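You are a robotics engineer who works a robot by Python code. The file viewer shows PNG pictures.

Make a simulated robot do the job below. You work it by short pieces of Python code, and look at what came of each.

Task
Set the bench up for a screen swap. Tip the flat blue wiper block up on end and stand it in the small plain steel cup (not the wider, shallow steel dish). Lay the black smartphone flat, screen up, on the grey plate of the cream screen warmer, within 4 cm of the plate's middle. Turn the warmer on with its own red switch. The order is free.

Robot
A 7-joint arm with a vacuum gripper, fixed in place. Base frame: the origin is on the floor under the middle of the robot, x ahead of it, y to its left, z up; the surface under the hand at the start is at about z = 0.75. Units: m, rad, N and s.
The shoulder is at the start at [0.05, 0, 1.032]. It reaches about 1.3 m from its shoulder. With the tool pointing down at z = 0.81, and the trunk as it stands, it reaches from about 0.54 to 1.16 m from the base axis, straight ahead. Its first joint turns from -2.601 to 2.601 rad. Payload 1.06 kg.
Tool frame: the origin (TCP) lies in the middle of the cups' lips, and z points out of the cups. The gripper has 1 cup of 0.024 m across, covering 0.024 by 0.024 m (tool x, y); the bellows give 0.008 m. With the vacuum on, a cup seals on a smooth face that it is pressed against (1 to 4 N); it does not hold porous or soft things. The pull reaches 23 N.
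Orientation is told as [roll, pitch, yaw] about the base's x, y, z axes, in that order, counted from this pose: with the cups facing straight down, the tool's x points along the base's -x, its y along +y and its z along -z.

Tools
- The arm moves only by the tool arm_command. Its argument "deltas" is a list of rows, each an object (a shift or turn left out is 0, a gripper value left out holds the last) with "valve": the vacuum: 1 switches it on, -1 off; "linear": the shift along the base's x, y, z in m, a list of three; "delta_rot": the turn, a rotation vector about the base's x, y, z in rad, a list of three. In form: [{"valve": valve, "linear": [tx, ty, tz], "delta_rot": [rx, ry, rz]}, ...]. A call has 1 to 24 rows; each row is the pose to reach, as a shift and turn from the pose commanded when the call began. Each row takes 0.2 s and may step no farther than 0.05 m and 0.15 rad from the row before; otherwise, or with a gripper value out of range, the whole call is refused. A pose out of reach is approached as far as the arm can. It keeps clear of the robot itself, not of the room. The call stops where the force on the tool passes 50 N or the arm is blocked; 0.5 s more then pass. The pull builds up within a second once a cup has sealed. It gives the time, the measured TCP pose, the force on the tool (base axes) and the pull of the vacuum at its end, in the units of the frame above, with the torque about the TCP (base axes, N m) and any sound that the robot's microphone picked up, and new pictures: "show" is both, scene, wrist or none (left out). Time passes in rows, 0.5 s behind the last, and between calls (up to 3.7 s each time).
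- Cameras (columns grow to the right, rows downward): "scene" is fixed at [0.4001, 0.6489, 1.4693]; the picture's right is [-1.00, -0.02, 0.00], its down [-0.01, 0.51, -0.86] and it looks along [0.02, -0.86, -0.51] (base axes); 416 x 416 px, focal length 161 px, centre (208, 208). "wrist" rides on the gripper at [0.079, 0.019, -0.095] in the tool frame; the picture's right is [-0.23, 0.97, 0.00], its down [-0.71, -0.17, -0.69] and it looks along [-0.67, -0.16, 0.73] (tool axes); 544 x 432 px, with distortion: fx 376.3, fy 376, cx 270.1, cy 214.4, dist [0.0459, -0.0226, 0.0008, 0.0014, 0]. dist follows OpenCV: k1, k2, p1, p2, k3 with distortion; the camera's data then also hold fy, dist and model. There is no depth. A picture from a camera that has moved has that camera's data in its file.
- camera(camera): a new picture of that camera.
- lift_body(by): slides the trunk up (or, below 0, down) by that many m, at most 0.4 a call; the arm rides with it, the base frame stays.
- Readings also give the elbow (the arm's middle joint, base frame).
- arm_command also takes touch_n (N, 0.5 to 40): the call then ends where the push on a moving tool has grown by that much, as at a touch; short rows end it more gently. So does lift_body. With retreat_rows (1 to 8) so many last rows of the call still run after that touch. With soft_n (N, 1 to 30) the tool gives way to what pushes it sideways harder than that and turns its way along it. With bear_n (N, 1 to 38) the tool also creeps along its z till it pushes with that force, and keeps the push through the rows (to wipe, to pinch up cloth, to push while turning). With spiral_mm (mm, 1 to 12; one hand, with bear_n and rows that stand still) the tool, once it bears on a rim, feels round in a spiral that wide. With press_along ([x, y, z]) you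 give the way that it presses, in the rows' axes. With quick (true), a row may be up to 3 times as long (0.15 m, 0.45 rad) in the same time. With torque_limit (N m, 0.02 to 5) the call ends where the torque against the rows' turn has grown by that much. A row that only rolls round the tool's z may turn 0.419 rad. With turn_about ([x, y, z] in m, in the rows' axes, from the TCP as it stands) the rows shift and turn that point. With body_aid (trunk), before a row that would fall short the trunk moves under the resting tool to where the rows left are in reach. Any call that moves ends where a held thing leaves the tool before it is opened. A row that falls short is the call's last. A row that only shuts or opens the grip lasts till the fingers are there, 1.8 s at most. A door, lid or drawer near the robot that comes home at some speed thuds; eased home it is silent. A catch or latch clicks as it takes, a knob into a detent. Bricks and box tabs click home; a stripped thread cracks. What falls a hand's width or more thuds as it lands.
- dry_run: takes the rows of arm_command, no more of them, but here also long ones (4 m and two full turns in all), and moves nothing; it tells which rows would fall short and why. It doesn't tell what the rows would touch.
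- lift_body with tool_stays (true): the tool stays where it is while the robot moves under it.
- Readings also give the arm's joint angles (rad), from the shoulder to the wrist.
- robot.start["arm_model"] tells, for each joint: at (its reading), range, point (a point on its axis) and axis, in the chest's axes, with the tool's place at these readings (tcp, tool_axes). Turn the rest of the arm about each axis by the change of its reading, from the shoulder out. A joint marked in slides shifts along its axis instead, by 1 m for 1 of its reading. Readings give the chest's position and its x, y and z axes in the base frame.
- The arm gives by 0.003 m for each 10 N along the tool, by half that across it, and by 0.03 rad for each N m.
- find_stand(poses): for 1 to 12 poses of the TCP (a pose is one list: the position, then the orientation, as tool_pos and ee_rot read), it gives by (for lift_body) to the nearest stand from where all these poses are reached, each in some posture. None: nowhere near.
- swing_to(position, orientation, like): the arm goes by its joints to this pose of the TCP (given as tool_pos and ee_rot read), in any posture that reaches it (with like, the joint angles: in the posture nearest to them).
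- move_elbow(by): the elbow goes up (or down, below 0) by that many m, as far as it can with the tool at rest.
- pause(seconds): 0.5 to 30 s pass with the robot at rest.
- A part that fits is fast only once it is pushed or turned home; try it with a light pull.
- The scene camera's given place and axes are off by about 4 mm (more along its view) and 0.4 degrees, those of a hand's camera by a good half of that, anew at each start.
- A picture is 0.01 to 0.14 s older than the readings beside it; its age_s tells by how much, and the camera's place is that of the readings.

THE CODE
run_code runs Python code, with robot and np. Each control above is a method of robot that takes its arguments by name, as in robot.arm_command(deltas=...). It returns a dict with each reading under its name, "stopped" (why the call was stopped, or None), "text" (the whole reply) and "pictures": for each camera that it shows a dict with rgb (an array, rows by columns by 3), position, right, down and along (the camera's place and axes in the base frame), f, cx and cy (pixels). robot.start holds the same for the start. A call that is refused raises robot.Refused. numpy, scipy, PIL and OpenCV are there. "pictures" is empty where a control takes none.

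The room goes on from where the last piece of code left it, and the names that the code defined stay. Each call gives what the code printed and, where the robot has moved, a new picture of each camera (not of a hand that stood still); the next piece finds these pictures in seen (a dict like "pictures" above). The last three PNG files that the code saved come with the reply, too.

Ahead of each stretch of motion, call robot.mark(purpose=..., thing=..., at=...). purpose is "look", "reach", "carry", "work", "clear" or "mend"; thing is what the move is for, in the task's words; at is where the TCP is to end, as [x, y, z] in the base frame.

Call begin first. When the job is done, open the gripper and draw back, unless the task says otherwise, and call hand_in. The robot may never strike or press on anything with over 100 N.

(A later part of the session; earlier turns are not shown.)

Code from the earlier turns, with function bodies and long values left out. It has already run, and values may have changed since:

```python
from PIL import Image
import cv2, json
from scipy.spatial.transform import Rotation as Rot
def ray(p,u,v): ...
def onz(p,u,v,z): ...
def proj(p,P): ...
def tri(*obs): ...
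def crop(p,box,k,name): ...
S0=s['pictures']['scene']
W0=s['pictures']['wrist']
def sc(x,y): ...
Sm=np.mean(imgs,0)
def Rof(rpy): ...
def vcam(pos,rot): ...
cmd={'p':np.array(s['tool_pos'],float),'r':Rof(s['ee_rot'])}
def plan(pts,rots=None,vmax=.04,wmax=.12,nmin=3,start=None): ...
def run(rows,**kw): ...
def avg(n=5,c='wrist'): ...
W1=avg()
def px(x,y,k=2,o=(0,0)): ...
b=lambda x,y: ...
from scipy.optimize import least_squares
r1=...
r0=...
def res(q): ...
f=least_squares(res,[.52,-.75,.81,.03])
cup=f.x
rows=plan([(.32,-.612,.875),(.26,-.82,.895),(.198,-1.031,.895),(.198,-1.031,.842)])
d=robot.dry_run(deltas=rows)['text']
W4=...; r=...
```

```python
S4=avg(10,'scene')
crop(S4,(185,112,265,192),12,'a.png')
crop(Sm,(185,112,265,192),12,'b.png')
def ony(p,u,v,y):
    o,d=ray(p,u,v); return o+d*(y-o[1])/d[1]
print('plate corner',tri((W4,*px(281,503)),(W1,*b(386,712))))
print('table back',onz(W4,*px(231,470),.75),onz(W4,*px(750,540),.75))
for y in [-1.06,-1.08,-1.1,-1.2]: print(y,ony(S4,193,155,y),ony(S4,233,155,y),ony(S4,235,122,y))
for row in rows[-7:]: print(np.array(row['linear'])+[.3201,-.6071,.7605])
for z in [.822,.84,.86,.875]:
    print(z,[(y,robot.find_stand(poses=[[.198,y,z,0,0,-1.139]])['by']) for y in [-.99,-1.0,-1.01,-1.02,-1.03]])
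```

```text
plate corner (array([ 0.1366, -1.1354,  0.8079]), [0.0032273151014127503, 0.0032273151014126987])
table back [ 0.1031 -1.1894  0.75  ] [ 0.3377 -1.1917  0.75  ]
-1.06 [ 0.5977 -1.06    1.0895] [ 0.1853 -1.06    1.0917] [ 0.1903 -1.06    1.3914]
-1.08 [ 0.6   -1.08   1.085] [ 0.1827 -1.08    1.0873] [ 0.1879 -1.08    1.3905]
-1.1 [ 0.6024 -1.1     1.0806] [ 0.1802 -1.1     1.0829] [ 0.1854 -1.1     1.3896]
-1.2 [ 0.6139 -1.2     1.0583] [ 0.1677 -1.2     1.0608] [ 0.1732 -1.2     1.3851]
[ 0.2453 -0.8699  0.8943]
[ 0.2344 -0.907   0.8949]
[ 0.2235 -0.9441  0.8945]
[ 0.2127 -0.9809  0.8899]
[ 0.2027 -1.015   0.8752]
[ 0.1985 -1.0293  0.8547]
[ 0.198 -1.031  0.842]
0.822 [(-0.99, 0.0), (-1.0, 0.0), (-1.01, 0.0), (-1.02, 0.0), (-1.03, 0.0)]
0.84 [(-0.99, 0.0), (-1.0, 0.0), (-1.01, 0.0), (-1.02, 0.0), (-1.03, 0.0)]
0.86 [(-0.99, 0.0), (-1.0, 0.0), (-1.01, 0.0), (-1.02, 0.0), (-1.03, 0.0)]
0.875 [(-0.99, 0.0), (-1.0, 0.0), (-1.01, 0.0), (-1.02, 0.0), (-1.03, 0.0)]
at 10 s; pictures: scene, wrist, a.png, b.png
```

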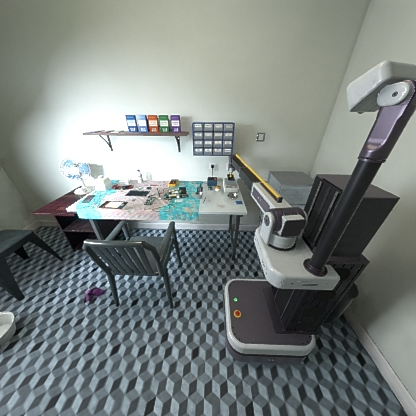

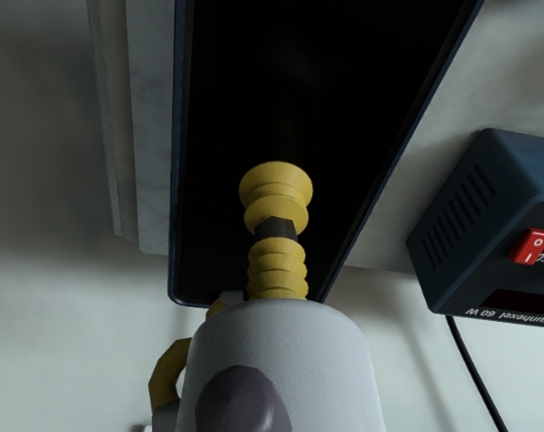

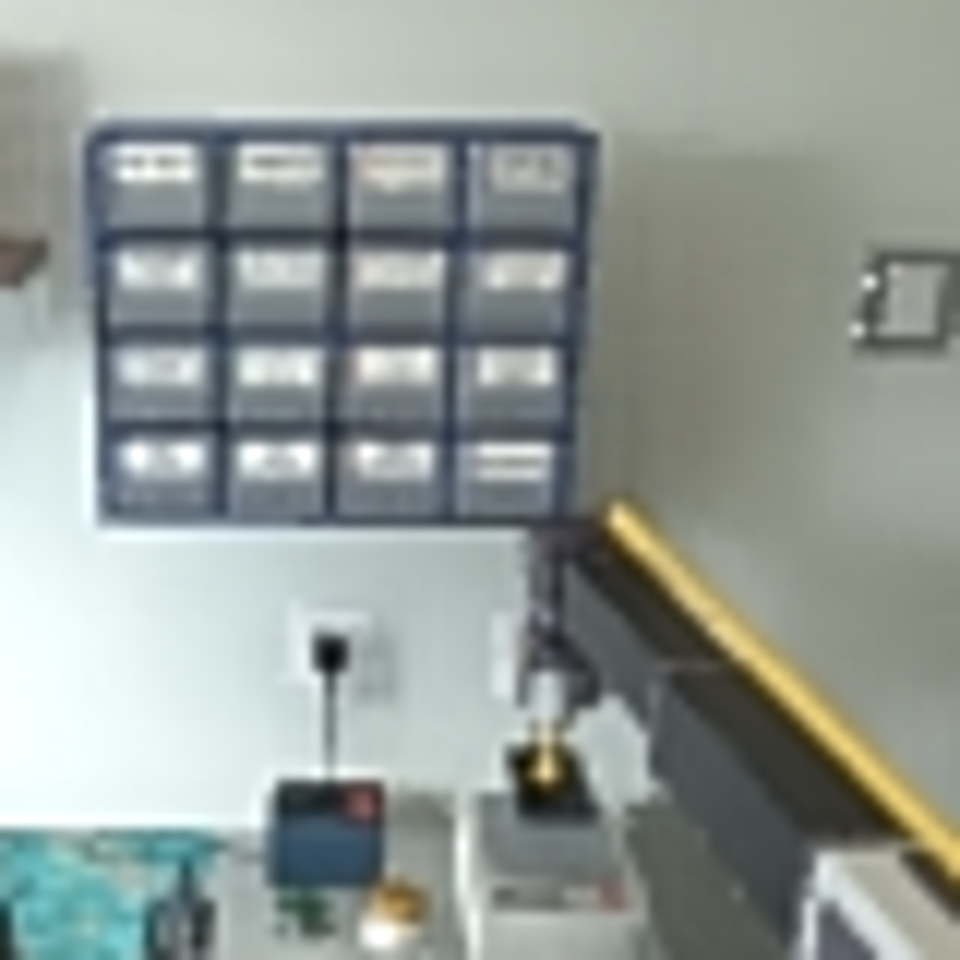

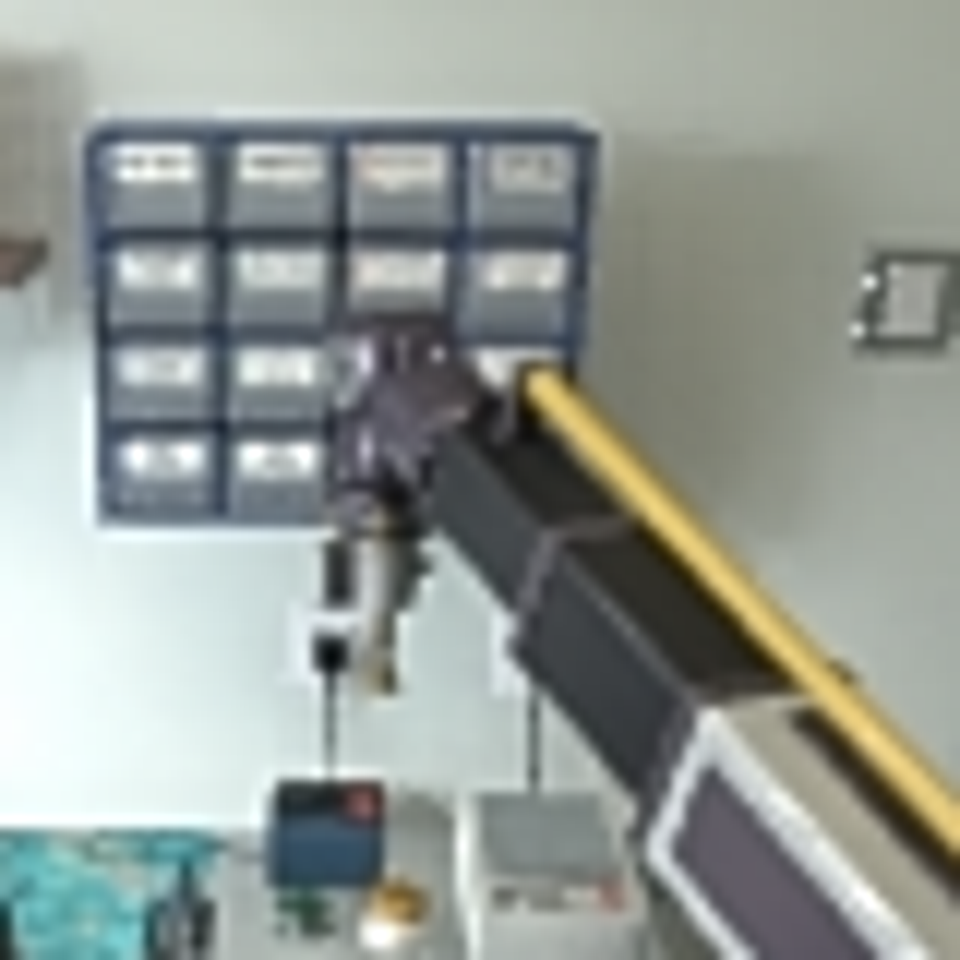

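```python
for z in [.805,.81,.815,.82]:
    print(z,onz(W4,*px(251,0),z),onz(W4,*px(279,500),z),'|',onz(W1,*b(286,400),z),onz(W1,*b(386,712),z))
print(proj(S4,[[.2046,-1.0124,.8751+dz] for dz in (0,.193,.233)]))
print(proj(S4,[[.3659,-.5721,1.0898+dz] for dz in (0,.193,.233)]), px(385,318,12,(185,112)),px(380,690,12,(185,112)))
for xy in [(340,600),(352,0),(968,0),(650,600)]: print(onz(W4,*px(*xy),.872)-cmd['p'])
```

```text
0.805 [ 0.1387 -0.9872  0.805 ] [ 0.1381 -1.1388  0.805 ] | [ 0.1338 -0.9503  0.805 ] [ 0.1316 -1.1415  0.805 ]
0.81 [ 0.1402 -0.9857  0.81  ] [ 0.1396 -1.1327  0.81  ] | [ 0.1374 -0.9408  0.81  ] [ 0.1352 -1.1282  0.81  ]
0.815 [ 0.1416 -0.9841  0.815 ] [ 0.141  -1.1267  0.815 ] | [ 0.141  -0.9313  0.815 ] [ 0.1388 -1.115   0.815 ]
0.82 [ 0.143  -0.9826  0.82  ] [ 0.1425 -1.1206  0.82  ] | [ 0.1446 -0.9219  0.82  ] [ 0.1424 -1.1017  0.82  ]
[[230.0724 176.7587]
 [231.4082 158.4552]
 [231.7055 154.3811]]
[[216.3589 169.5247]
 [217.0791 142.8435]
 [217.2442 136.7281]] (216.625, 138.04166666666666) (216.20833333333334, 169.04166666666666)
[-0.0346 -0.0784 -0.0031]
[-0.0351  0.0481 -0.0031]
[ 0.0365  0.062  -0.0031]
[ 0.0361 -0.0647 -0.0031]
at 10 s; pictures: none, as the robot has not moved
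```

```python
robot.mark(purpose='carry',thing='black smartphone',at=[.198,-1.031,.821])
rows=plan([(.202,-1.008,.838),(.198,-1.031,.833)],vmax=.014)
r=run(rows)
if not r['stopped'] and 'leant' not in r['text']:
    W5=robot.camera(camera='wrist')['pictures']['wrist']
    r=run([{'linear':[0,0,-.0025*(i+1)]} for i in range(9)],touch_n=2.5)
```

```text
time: 11.7
tool_pos: [0.1958, -1.0318, 0.8329]
ee_rot: [0.002, 0.001, -1.139]
wrist_force: [-0.2, -0.7, -1.9]
ft_torque: [-0.02, 0.03, -0.01]
pull: 22.5
joint angles: [1.429, 1.566, 0.29, 0.272, 0.0, -1.567, -0.293]
elbow: [0.1815, -0.9314, 1.0255]
joints allow a turn about the tool's z of: [3.142, -2.618]
the wrist leant on something, up to 7 N
trunk travel left (down, up): [-0.527, 0.183]
chest position: [-0.0009, 0.0004, 1.0325]
chest axes: [[1.0, 0.0, 0.0], [0.0, 1.0, 0.0001], [0.0, -0.0001, 1.0]]
stops so far: 1
at 12 s; pictures: scene, wrist
```

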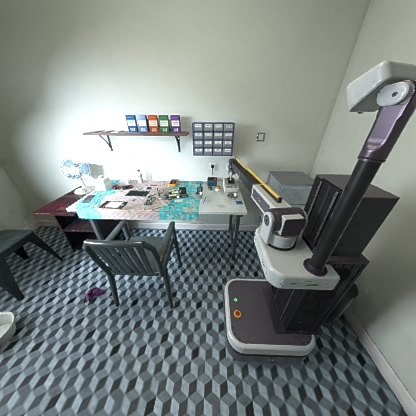

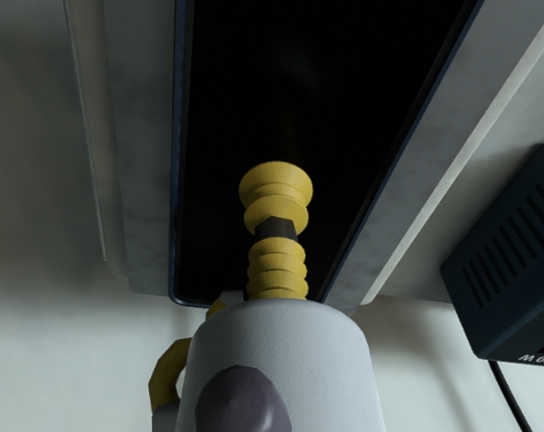

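```python
W5=seen['wrist']
crop(avg(6,'scene'),(205,140,255,195),16,'a.png')
r=run([{'linear':[0,0,-.0025*(i+1)]} for i in range(9)],touch_n=2.5)
```

```text
time: 13.1
tool_pos: [0.1964, -1.0319, 0.827]
ee_rot: [0.002, 0.001, -1.139]
wrist_force: [-0.1, 0.1, -2.2]
ft_torque: [-0.04, 0.06, 0.03]
pull: 22.4
joint angles: [1.429, 1.56, 0.29, 0.272, 0.0, -1.562, -0.293]
elbow: [0.1807, -0.9321, 1.0233]
joints allow a turn about the tool's z of: [3.142, -2.618]
trunk travel left (down, up): [-0.527, 0.183]
chest position: [-0.0009, 0.0003, 1.0324]
chest axes: [[1.0, 0.0, 0.0], [0.0, 1.0, 0.0002], [0.0, -0.0002, 1.0]]
stops so far: 1
stopped in row 5: the force on the tool changed by as much as was asked; the commanded pose now lies on the row's line, as far along as the tool got
at 13 s; pictures: scene, wrist, a.png
```

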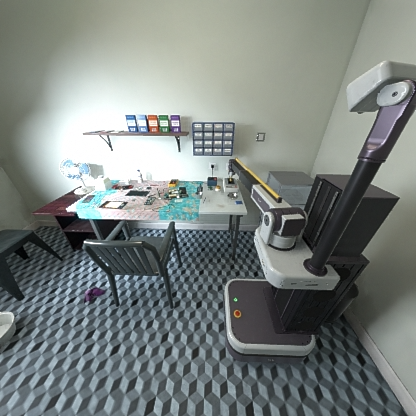

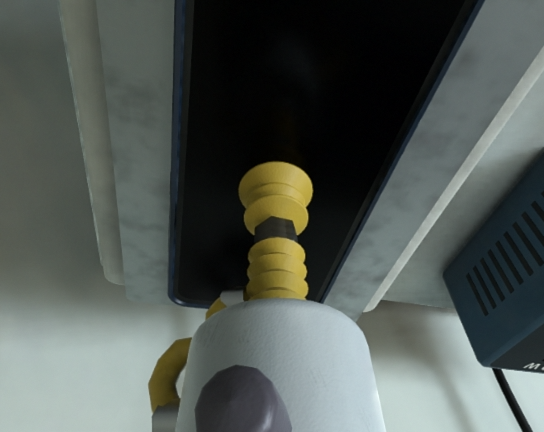

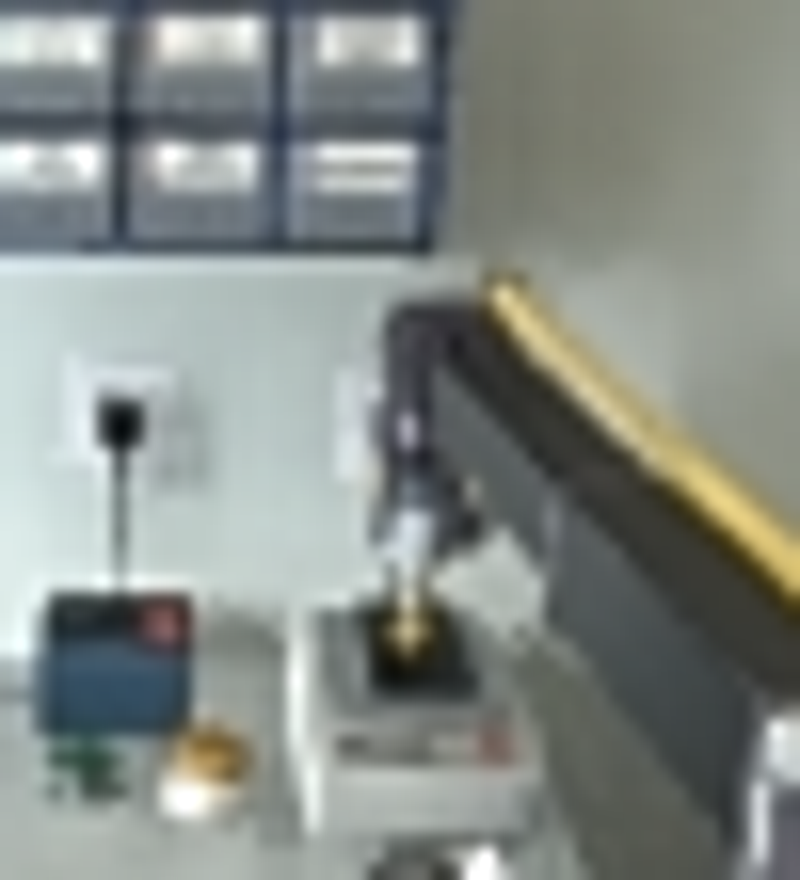

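```python
W6=avg()
crop(W6,(80,240,200,330),8,'a.png');crop(W4,(90,190,210,280),8,'b.png');crop(W6,(0,0,544,432),2,'c.png')
```

```text
at 13 s; pictures: a.png, b.png, c.png
```

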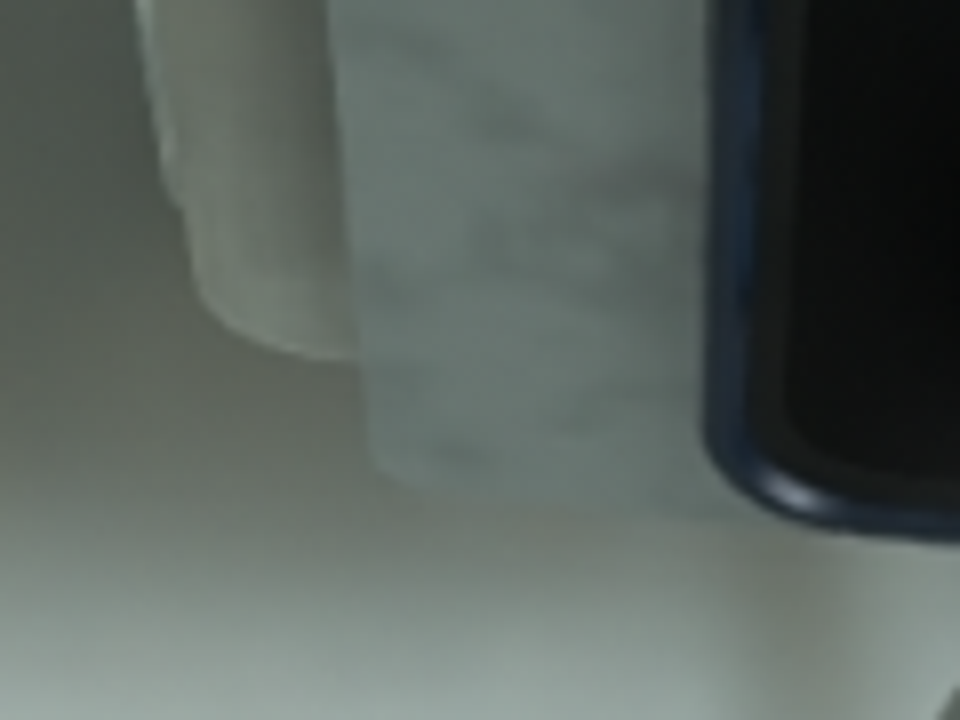

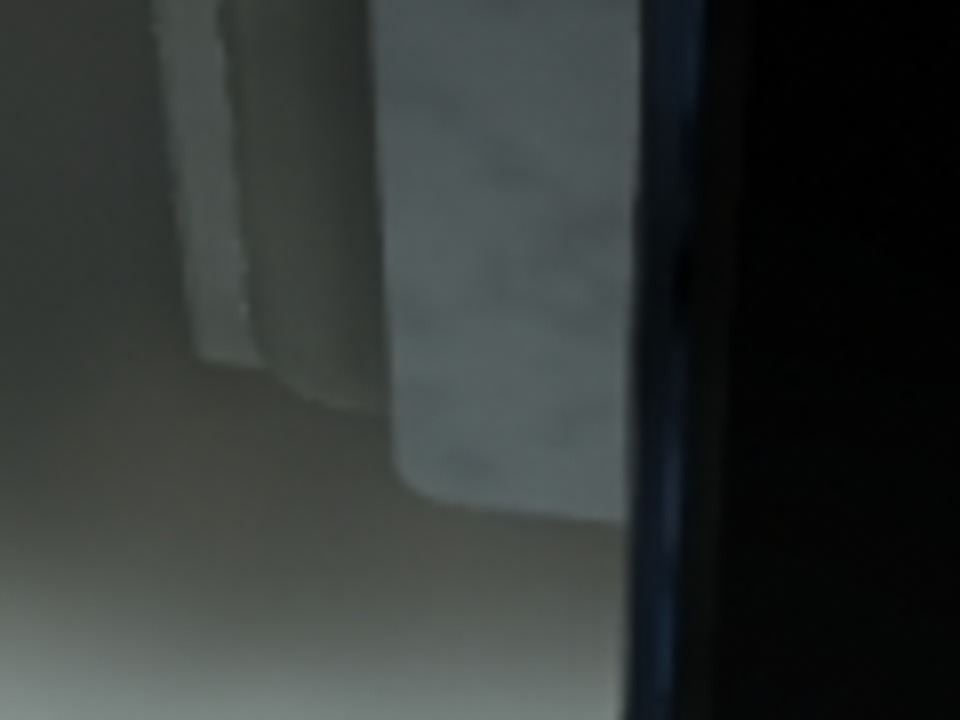

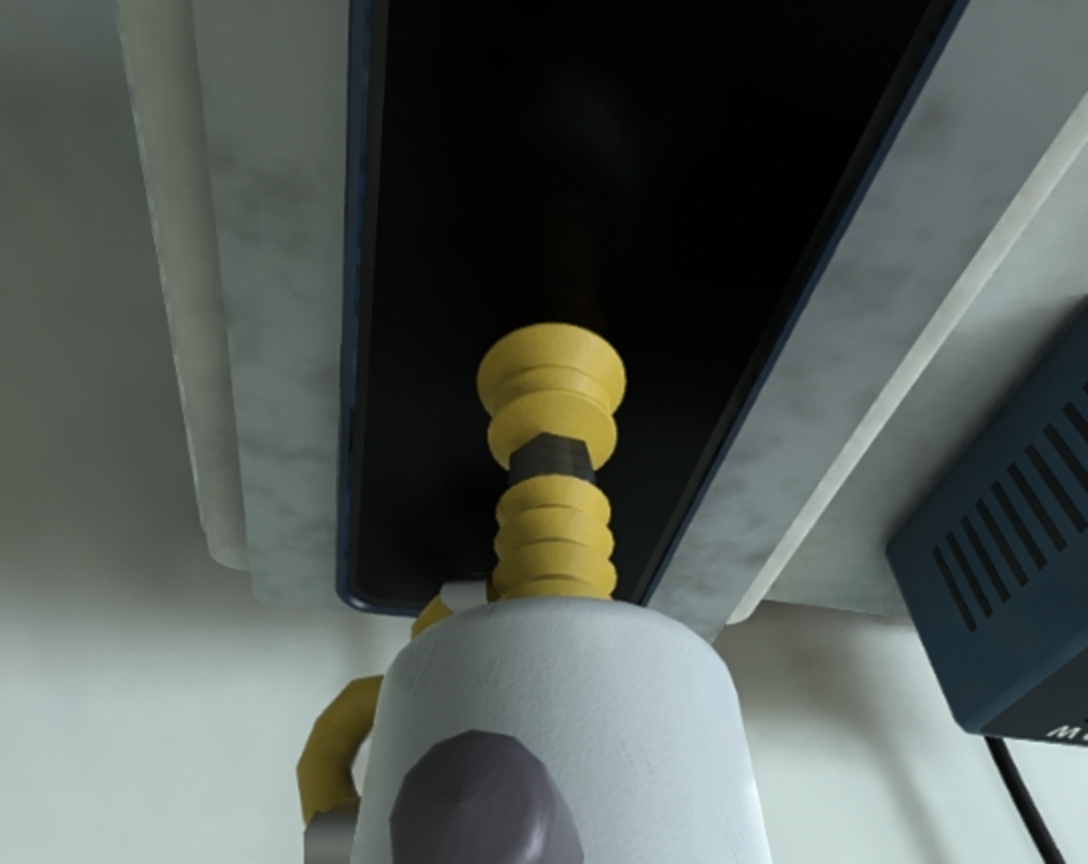

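```python
for a_,b_ in [((460,455),(465,463)),((515,125),(512,127)),((385,297),(410,316)),((375,485),(398,497))]:
    print(tri((W6,*px(*a_,8,(80,240))),(W4,*px(*b_,8,(90,190)))))
print(tri((W6,*px(375,485,8,(80,240))),(W1,*b(386,712))))
for z in (.81,.815): print([onz(W6,*px(*xy),z) for xy in [(194,0),(253,598),(1088,92),(726,622)]])
```

```text
(array([ 0.1445, -1.1292,  0.8102]), [0.0005240268619390221, 0.0005240268619391464])
(array([ 0.152 , -1.0787,  0.8235]), [0.00015786547224741842, 0.0001578654722473994])
(array([ 0.1411, -1.1112,  0.8115]), [0.0005347496663667085, 0.0005347496663666857])
(array([ 0.1384, -1.1366,  0.8083]), [0.0006630443280433476, 0.0006630443280433893])
(array([ 0.1354, -1.1362,  0.8077]), [0.002375683596862766, 0.0023756835968628104])
[array([ 0.139 , -0.9906,  0.81  ]), array([ 0.1383, -1.1326,  0.81  ]), array([ 0.2641, -0.9781,  0.81  ]), array([ 0.2632, -1.1191,  0.81  ])]
[array([ 0.1408, -0.989 ,  0.815 ]), array([ 0.1401, -1.1247,  0.815 ]), array([ 0.2604, -0.9771,  0.815 ]), array([ 0.2595, -1.1119,  0.815 ])]
at 13 s; pictures: none, as the robot has not moved
```

```python
r=run([{'linear':[0,0,-.0012*(i+1)]} for i in range(10)],touch_n=3)
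```

```text
time: 14.1
tool_pos: [0.1952, -1.0308, 0.8277]
ee_rot: [0.002, 0.001, -1.139]
wrist_force: [-0.4, -0.8, -1.3]
ft_torque: [0.01, 0.02, -0.01]
pull: 22.6
joint angles: [1.429, 1.56, 0.29, 0.272, 0.0, -1.562, -0.293]
elbow: [0.1815, -0.9325, 1.0227]
joints allow a turn about the tool's z of: [3.142, -2.618]
trunk travel left (down, up): [-0.527, 0.183]
chest position: [-0.0009, 0.0003, 1.0324]
chest axes: [[1.0, 0.0, 0.0], [0.0, 1.0, 0.0002], [0.0, -0.0002, 1.0]]
stops so far: 1
stopped in row 2: the force on the tool changed by as much as was asked; the commanded pose now lies on the row's line, as far along as the tool got
at 14 s; pictures: scene, wrist
```

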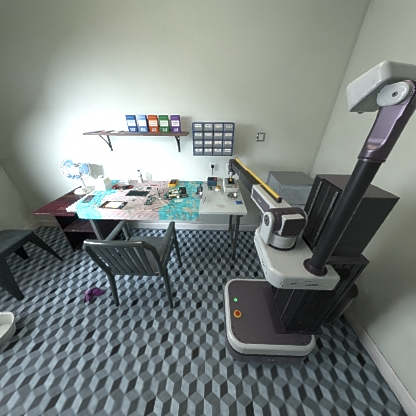

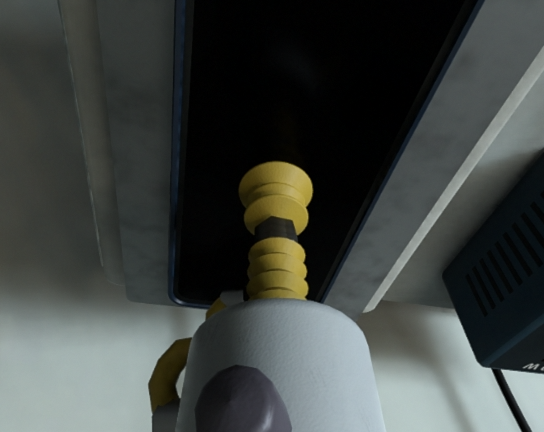

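```python
robot.mark(purpose='clear',thing='black smartphone',at=[.195,-1.025,.84])
r=run([{'valve':-1},{'valve':-1}])
if r['pull']<2:
    robot.mark(purpose='reach',thing="screen warmer's red switch",at=[.154,-.908,.815])
    rows=plan([(.195,-1.03,.843),(.187,-1.0,.844),(.17,-.95,.848),(.154,-.903,.85)],vmax=.02)
    for q in rows: print(cmd['p']+q['linear'])
    r=run(rows)
    W7=avg();crop(W7,(0,0,544,432),2,'a.png')
```

```text
time: 15.1
tool_pos: [0.1952, -1.0309, 0.8275]
ee_rot: [0.002, 0.001, -1.139]
wrist_force: [0.5, 0.8, 1.5]
mean force: [-0.31, -0.11, -0.18]
ft_torque: [0.03, -0.01, 0.0]
pull: 0.1
joint angles: [1.429, 1.56, 0.29, 0.272, 0.0, -1.562, -0.293]
elbow: [0.1834, -0.9328, 1.0221]
joints allow a turn about the tool's z of: [3.142, -2.618]
trunk travel left (down, up): [-0.527, 0.183]
chest position: [-0.0009, 0.0004, 1.0325]
chest axes: [[1.0, 0.0, 0.0], [0.0, 1.0, 0.0001], [0.0, -0.0001, 1.0]]
stops so far: 1
[ 0.1949 -1.0298  0.8336]
[ 0.1929 -1.0222  0.8421]
[ 0.1882 -1.0051  0.8439]
[ 0.1828 -0.988   0.845 ]
[ 0.1771 -0.971   0.8463]
[ 0.1714 -0.954   0.8475]
[ 0.1656 -0.937   0.8484]
[ 0.1598 -0.92    0.8492]
[ 0.1559 -0.9087  0.8498]
[ 0.154 -0.903  0.85 ]
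time: 17.5
tool_pos: [0.154, -0.904, 0.8511]
ee_rot: [0.002, 0.001, -1.139]
wrist_force: [0.3, 0.3, 0.5]
ft_torque: [0.0, 0.01, -0.02]
pull: 0.1
joint angles: [1.456, 1.585, 0.223, 0.206, 0.0, -1.587, -0.318]
elbow: [0.1421, -0.8047, 1.0413]
joints allow a turn about the tool's z of: [3.316, -2.618]
trunk travel left (down, up): [-0.527, 0.183]
chest position: [-0.0009, 0.0004, 1.0325]
chest axes: [[1.0, 0.0, 0.0], [0.0, 1.0, 0.0001], [0.0, -0.0001, 1.0]]
stops so far: 1
at 17 s; pictures: scene, wrist, a.png
```

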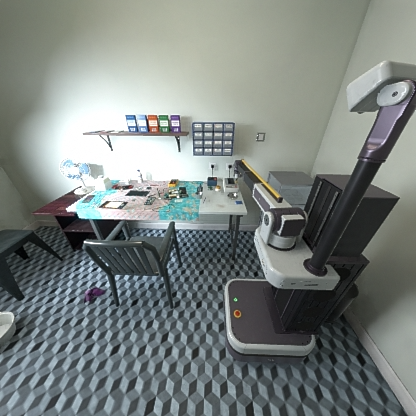

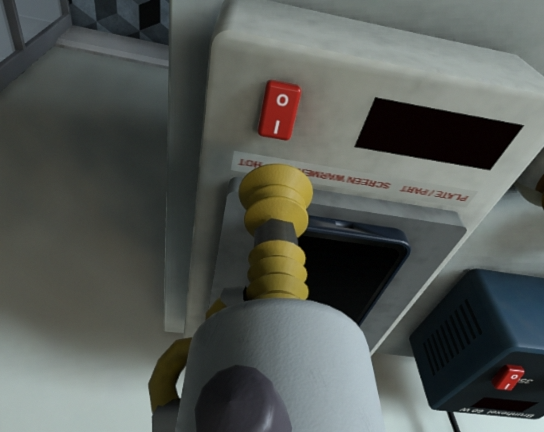

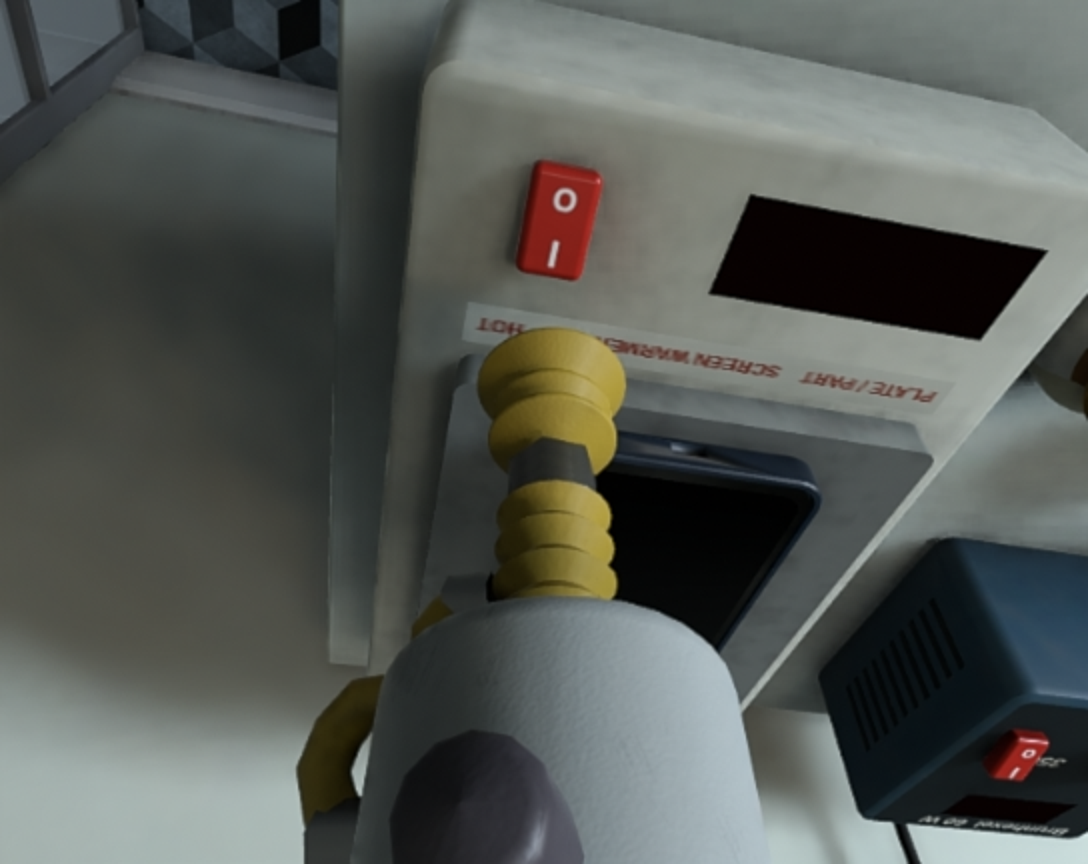

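```python
for n,a_,b_ in [('O',(565,200),(323,285)),('I',(553,254),(326,319)),('disp',(751,195),(500,266)),('disp',(709,294),(510,320)),('disp',(1047,251),(789,295)),('disp',(980,340),(788,347)),('plate',(932,461),(786,443))]:
    print(n,tri((W7,*px(*a_)),(W1,*b(*b_))))
for z in (.81,.815):
    print(z,[onz(W7,*px(*xy),z) for xy in [(565,200),(553,254),(537,165),(603,175),(516,268),(580,281)]])
print('tcp px',proj(W7,r['tool_pos'])*2, cmd['p'])
a=cv2.resize(W7['rgb'][60:260,200:360],None,fx=5,fy=5,interpolation=cv2.INTER_CUBIC)
C=proj(W7,[np.array(r['tool_pos'])+[.012*np.cos(t),.012*np.sin(t),0] for t in np.linspace(0,6.28,40)])
cv2.polylines(a,[((C-[200,60]+.5)*5-.5).astype(np.int32)],True,(0,255,0),1)
Image.fromarray(a).save('a.png')
crop(W1,(45,290,95,330),18,'b.png')
```

```text
O (array([ 0.1545, -0.8912,  0.8087]), [0.0018559629377438093, 0.0018559629377439206])
I (array([ 0.1544, -0.9018,  0.8111]), [0.0018692877867732057, 0.001869287786773106])
disp (array([ 0.1918, -0.8855,  0.8033]), [0.0019494832486058754, 0.0019494832486059272])
disp (array([ 0.1917, -0.9091,  0.8032]), [0.002076299021453982, 0.0020762990214540098])
disp (array([ 0.2571, -0.8854,  0.8037]), [0.001993933373725965, 0.001993933373725952])
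disp (array([ 0.2568, -0.9086,  0.8039]), [0.0021227777496372756, 0.002122777749637257])
plate (array([ 0.2582, -0.9381,  0.8138]), [0.002510289255019666, 0.0025102892550195053])
0.81 [array([ 0.1559, -0.8919,  0.81  ]), array([ 0.1561, -0.9038,  0.81  ]), array([ 0.1492, -0.8861,  0.81  ]), array([ 0.1619, -0.8856,  0.81  ]), array([ 0.1492, -0.9085,  0.81  ]), array([ 0.163, -0.909,  0.81 ])]
0.815 [array([ 0.1553, -0.8895,  0.815 ]), array([ 0.1554, -0.901 ,  0.815 ]), array([ 0.1488, -0.8839,  0.815 ]), array([ 0.161 , -0.8834,  0.815 ]), array([ 0.1488, -0.9055,  0.815 ]), array([ 0.1621, -0.906 ,  0.815 ])]
tcp px [[543.5067 379.7226]] [ 0.154 -0.903  0.85 ]
at 17 s; pictures: a.png, b.png
```

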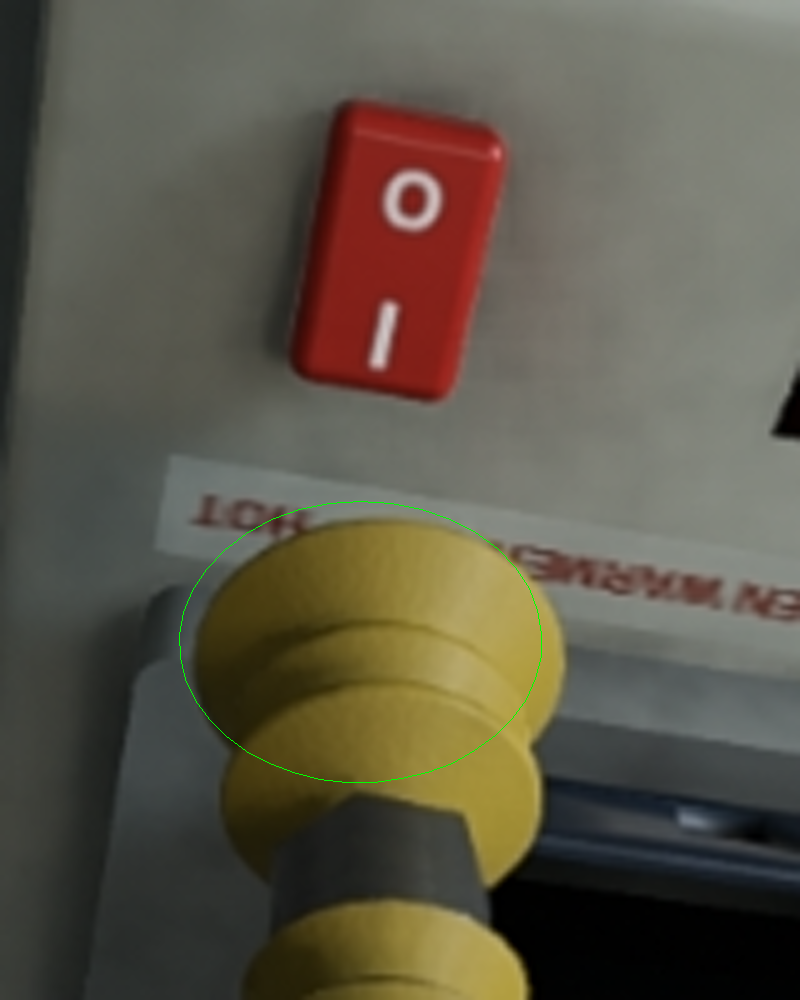

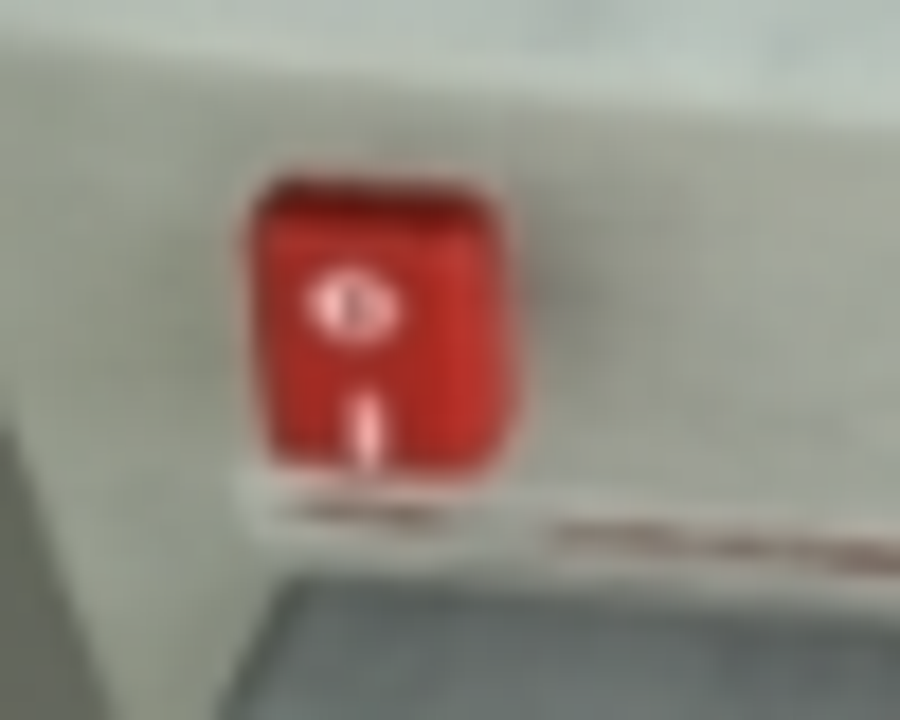

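```python
robot.mark(purpose='work',thing="screen warmer's red switch",at=[.1545,-.911,.806])
P=[(.1542,-.906,.846),(.1544,-.909,.842),(.1545,-.911,.837),(.1545,-.911,.832),(.1545,-.911,.827),(.1545,-.911,.822),(.1545,-.911,.818)]+[(.1545,-.911,z) for z in np.arange(.8155,.7975,-.002)]
P+=[(.1545,-.911,P[-1][2]+.012),(.1545,-.908,P[-1][2]+.032)]
rows=[{'valve':-1,'linear':(np.array(p)-cmd['p']).tolist()} for p in P]
r=run(rows,touch_n=7,retreat_rows=2)
W8=avg();crop(W8,(0,0,544,432),2,'a.png')
```

```text
time: 22.2
tool_pos: [0.1552, -0.9087, 0.8207]
ee_rot: [0.002, 0.001, -1.139]
wrist_force: [-0.5, 0.7, -0.8]
ft_torque: [-0.02, 0.0, 0.02]
pull: 0.1
joint angles: [1.456, 1.552, 0.225, 0.209, 0.0, -1.553, -0.318]
elbow: [0.1457, -0.8083, 1.0165]
joints allow a turn about the tool's z of: [3.316, -2.618]
a touch in row 18; it went on from row 19
trunk travel left (down, up): [-0.527, 0.183]
chest position: [-0.0009, 0.0003, 1.0324]
chest axes: [[1.0, 0.0001, 0.0], [-0.0001, 1.0, 0.0002], [0.0, -0.0002, 1.0]]
heard: click
stops so far: 1
at 22 s; pictures: scene, wrist, a.png
```

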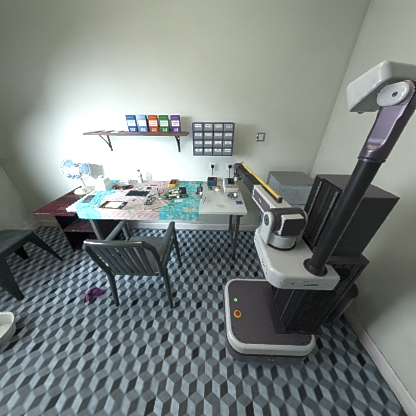

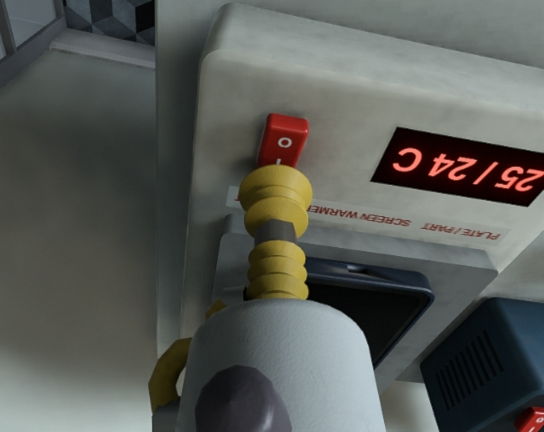

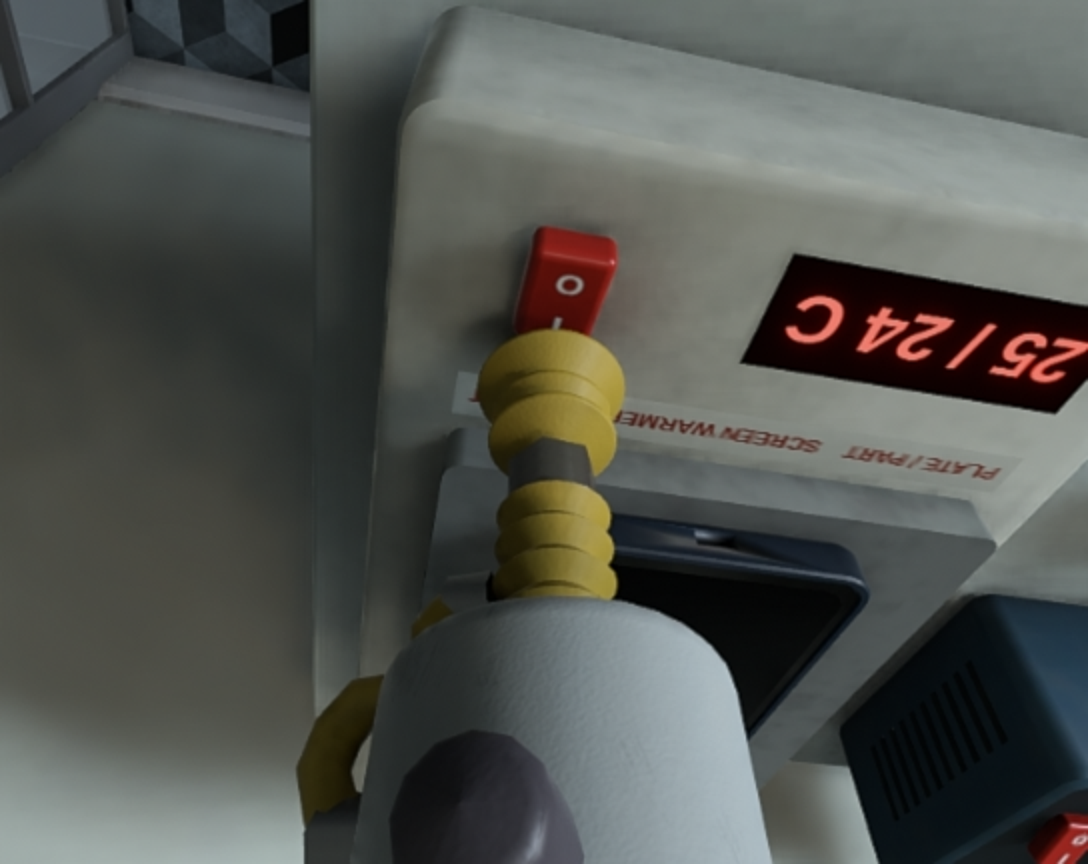

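```python
cmd['p']=np.array([.1548,-.9083,.8207])
robot.mark(purpose='reach',thing='blue wiper block',at=[.141,-.652,.763])
rows=plan([(.154,-.90,.855),(.142,-.66,.85),(.141,-.652,.803)],[cmd['r'],Rof([0,0,-1.43]),Rof([0,0,-1.43])])
r=run(rows)
W9=avg();crop(W9,(0,0,544,432),2,'a.png');crop(W9,(200,50,400,210),5,'b.png')
```

```text
time: 24.6
tool_pos: [0.1413, -0.6524, 0.8047]
ee_rot: [0.0, -0.001, -1.429]
wrist_force: [0.7, -0.3, -0.3]
ft_torque: [-0.02, -0.03, -0.02]
pull: 0.0
joint angles: [1.431, 1.518, 0.098, 0.082, 0.0, -1.518, -0.002]
elbow: [0.1288, -0.5551, 1.0035]
joints allow a turn about the tool's z of: [2.967, -2.967]
trunk travel left (down, up): [-0.527, 0.183]
chest position: [-0.0009, 0.0004, 1.0325]
chest axes: [[1.0, 0.0, 0.0], [0.0, 1.0, 0.0001], [0.0, -0.0001, 1.0]]
stops so far: 1
at 25 s; pictures: scene, wrist, a.png, b.png
```

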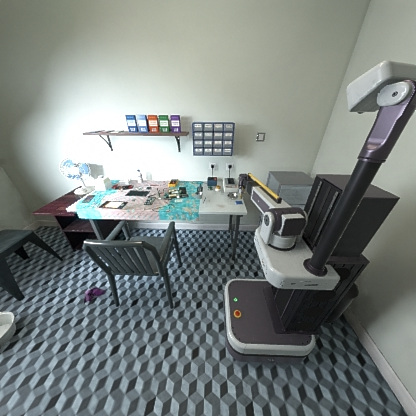

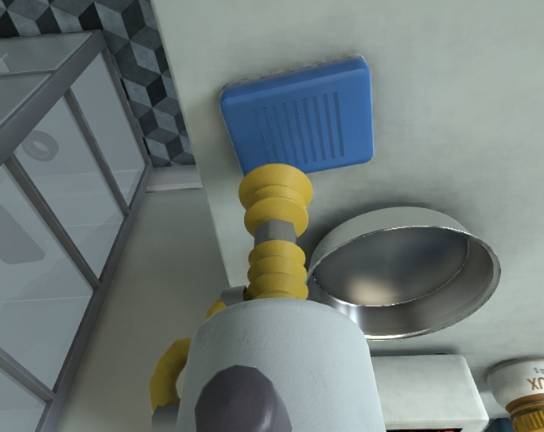

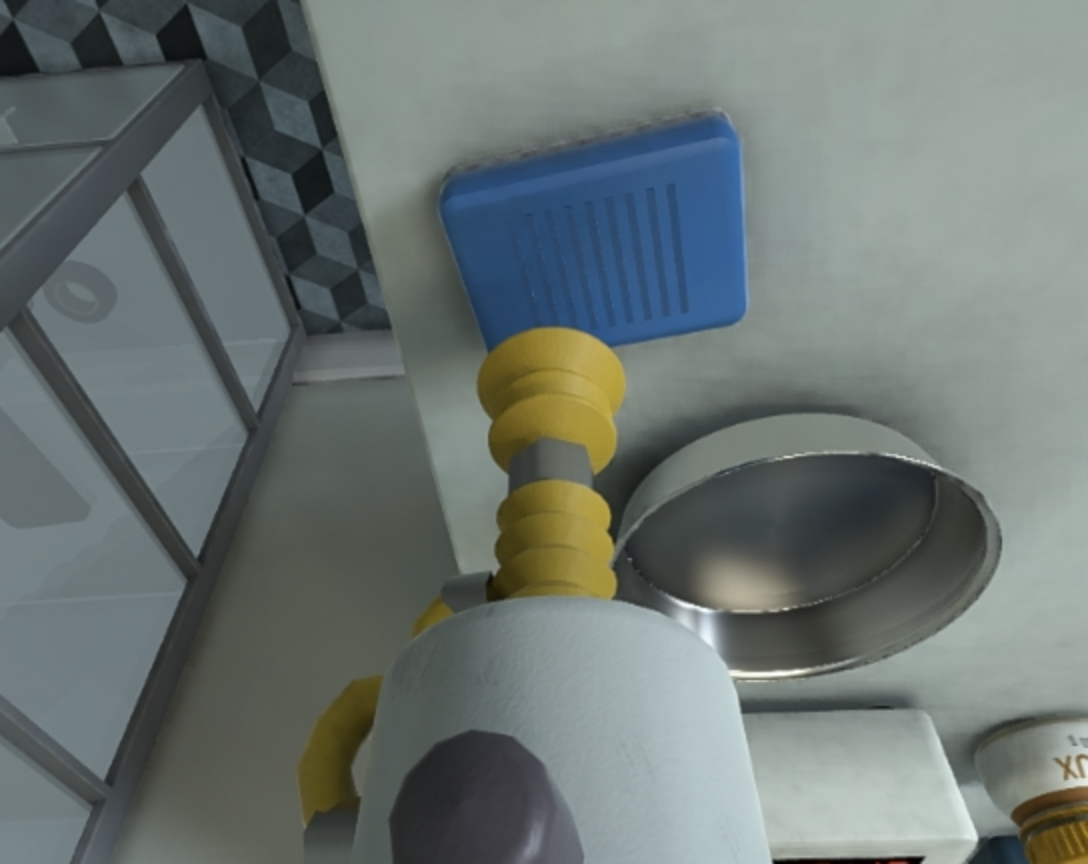

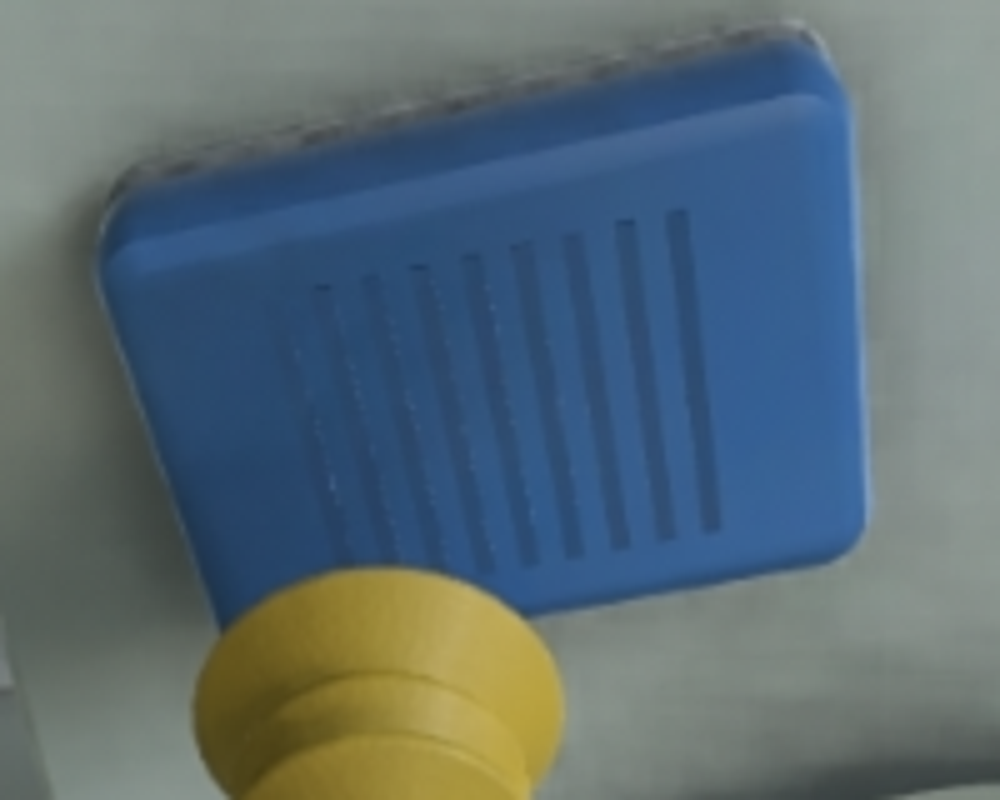

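```python
b9=lambda x,y:px(x,y,5,(200,50)); b1=lambda x,y:px(x,y,9,(0,40))
M=[[(W0,*px(273,198)),(W1,*px(688,462))],[(W0,*px(515,185)),(W1,*px(851,246))],[(W0,*px(480,90)),(W1,*px(724,229))],[(W0,*px(570,280)),(W1,*px(1025,235))]]
for a_,b_ in [((565,200),(323,285)),((553,254),(326,319)),((751,195),(500,266)),((709,294),(510,320)),((1047,251),(789,295)),((980,340),(788,347))]:
    M.append([(W7,*px(*a_)),(W1,*b(*b_))])
M[6].append((W8,*px(794,254)));M[7].append((W8,*px(740,362)));M[9].append((W8,*px(1056,413)))
for a_,b_ in [((677,210),(447,380)),((712,532),(555,688)),((625,220),(402,373)),((666,540),(512,686)),((522,243),(305,370)),((575,557),(423,680))]:
    M.append([(W9,*b9(*a_)),(W1,*b1(*b_))])
def fix(p,q):
    p=dict(p);A=np.stack([p['right'],p['down'],p['along']],1)
    p['position']=p['position']+A@q[:3];B=A@Rot.from_rotvec(q[3:]).as_matrix()
    p['right'],p['down'],p['along']=B.T;return p
V=vcam([0,0,0],Rof([0,0,0]));tp=proj(V,[0,0,0])[0]+[4,4]
def rs(q):
    o=[]
    for m in M:
        mm=[(fix(p,q),u,v) for p,u,v in m];X,_=tri(*mm)
        for p,u,v in mm:o+=list((proj(p,X)[0]-[u,v])/np.hypot(.5,376*.0006/np.linalg.norm(X-p['position'])))
    o+=list((proj(fix(V,q),[0,0,0])[0]-tp)/1.5)
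    return np.r_[o,q[:3]/.0025,q[3:]/.004]
f=least_squares(rs,np.zeros(6),x_scale=.003,diff_step=None);Q=f.x;print(Q,np.sum(rs(Q*0)**2),np.sum(f.fun**2))
for m in M: print(tri(*[(fix(p,Q),u,v) for p,u,v in m]))
g=least_squares(lambda q:[np.linalg.norm(onz(fix(p,Q),*uv,q[2])[:2]-q[:2])-q[3] for p,rr in [(W1,r1),(W0,r0)] for uv in rr],cup);print('cup',g.x,np.abs(g.fun).max());cup2=g.x
def ortho(p,c,z,half=.045,n=900):
    xs=np.linspace(-half,half,n);X,Y=np.meshgrid(c[0]+xs,c[1]-xs)
    uv=proj(p,np.stack([X.ravel(),Y.ravel(),np.full(n*n,z)],1)).reshape(n,n,2).astype(np.float32)
    return cv2.remap(p['rgb'],uv[...,0],uv[...,1],cv2.INTER_CUBIC)
zt=np.mean([tri(*[(fix(p,Q),u,v) for p,u,v in m])[0][2] for m in M[-6:]]);print(zt)
Image.fromarray(ortho(fix(W9,Q),(.152,-.652),zt)).save('a.png')
```

```text
[-0.0017 -0.0016 -0.0035 -0.0025  0.0033 -0.0091] 211.60626510103603 12.910417110352192
(array([ 0.4588, -0.7686,  0.7442]), [3.533072548252786e-05, 3.533072548253542e-05])
(array([ 0.485 , -0.6188,  0.7426]), [4.9074143504577814e-05, 4.9074143504575734e-05])
(array([ 0.4274, -0.6251,  0.7365]), [0.000318218581622421, 0.0003182185816224621])
(array([ 0.5612, -0.5997,  0.7396]), [0.0002114321737672738, 0.00021143217376736246])
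(array([ 0.1537, -0.889 ,  0.8115]), [1.5788552305166373e-05, 1.5788552305196012e-05])
(array([ 0.1537, -0.8997,  0.8138]), [1.103179032489568e-05, 1.103179032465432e-05])
(array([ 0.1908, -0.8836,  0.8052]), [0.00028194993320722626, 2.6926739508881627e-05, 0.0002671600046278237])
(array([ 0.1909, -0.9074,  0.805 ]), [0.0003365293564275856, 0.0001244132895765169, 0.0002292070830853533])
(array([ 0.2566, -0.8829,  0.8053]), [0.00018718445197507227, 0.000187184451975016])
(array([ 0.2565, -0.9067,  0.8052]), [0.0005115567773321437, 0.0003098974241116915, 0.0003248921069855851])
(array([ 0.1652, -0.6346,  0.7679]), [0.0001077911045504643, 0.00010779110455039379])
(array([ 0.1691, -0.6639,  0.7677]), [7.627675104636109e-05, 7.627675104625705e-05])
(array([ 0.1614, -0.635 ,  0.7676]), [0.0002243867585197243, 0.00022438675851961824])
(array([ 0.1653, -0.6645,  0.7677]), [2.0651916687753492e-05, 2.0651916687683222e-05])
(array([ 0.1536, -0.6359,  0.7683]), [9.012974939649888e-05, 9.01297493965504e-05])
(array([ 0.1575, -0.6654,  0.7679]), [2.121757365047911e-05, 2.1217573650390157e-05])
cup [ 0.5293 -0.7517  0.7906  0.0359] 0.0012498728830166311
0.7678493131630999
at 25 s; pictures: a.png
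```

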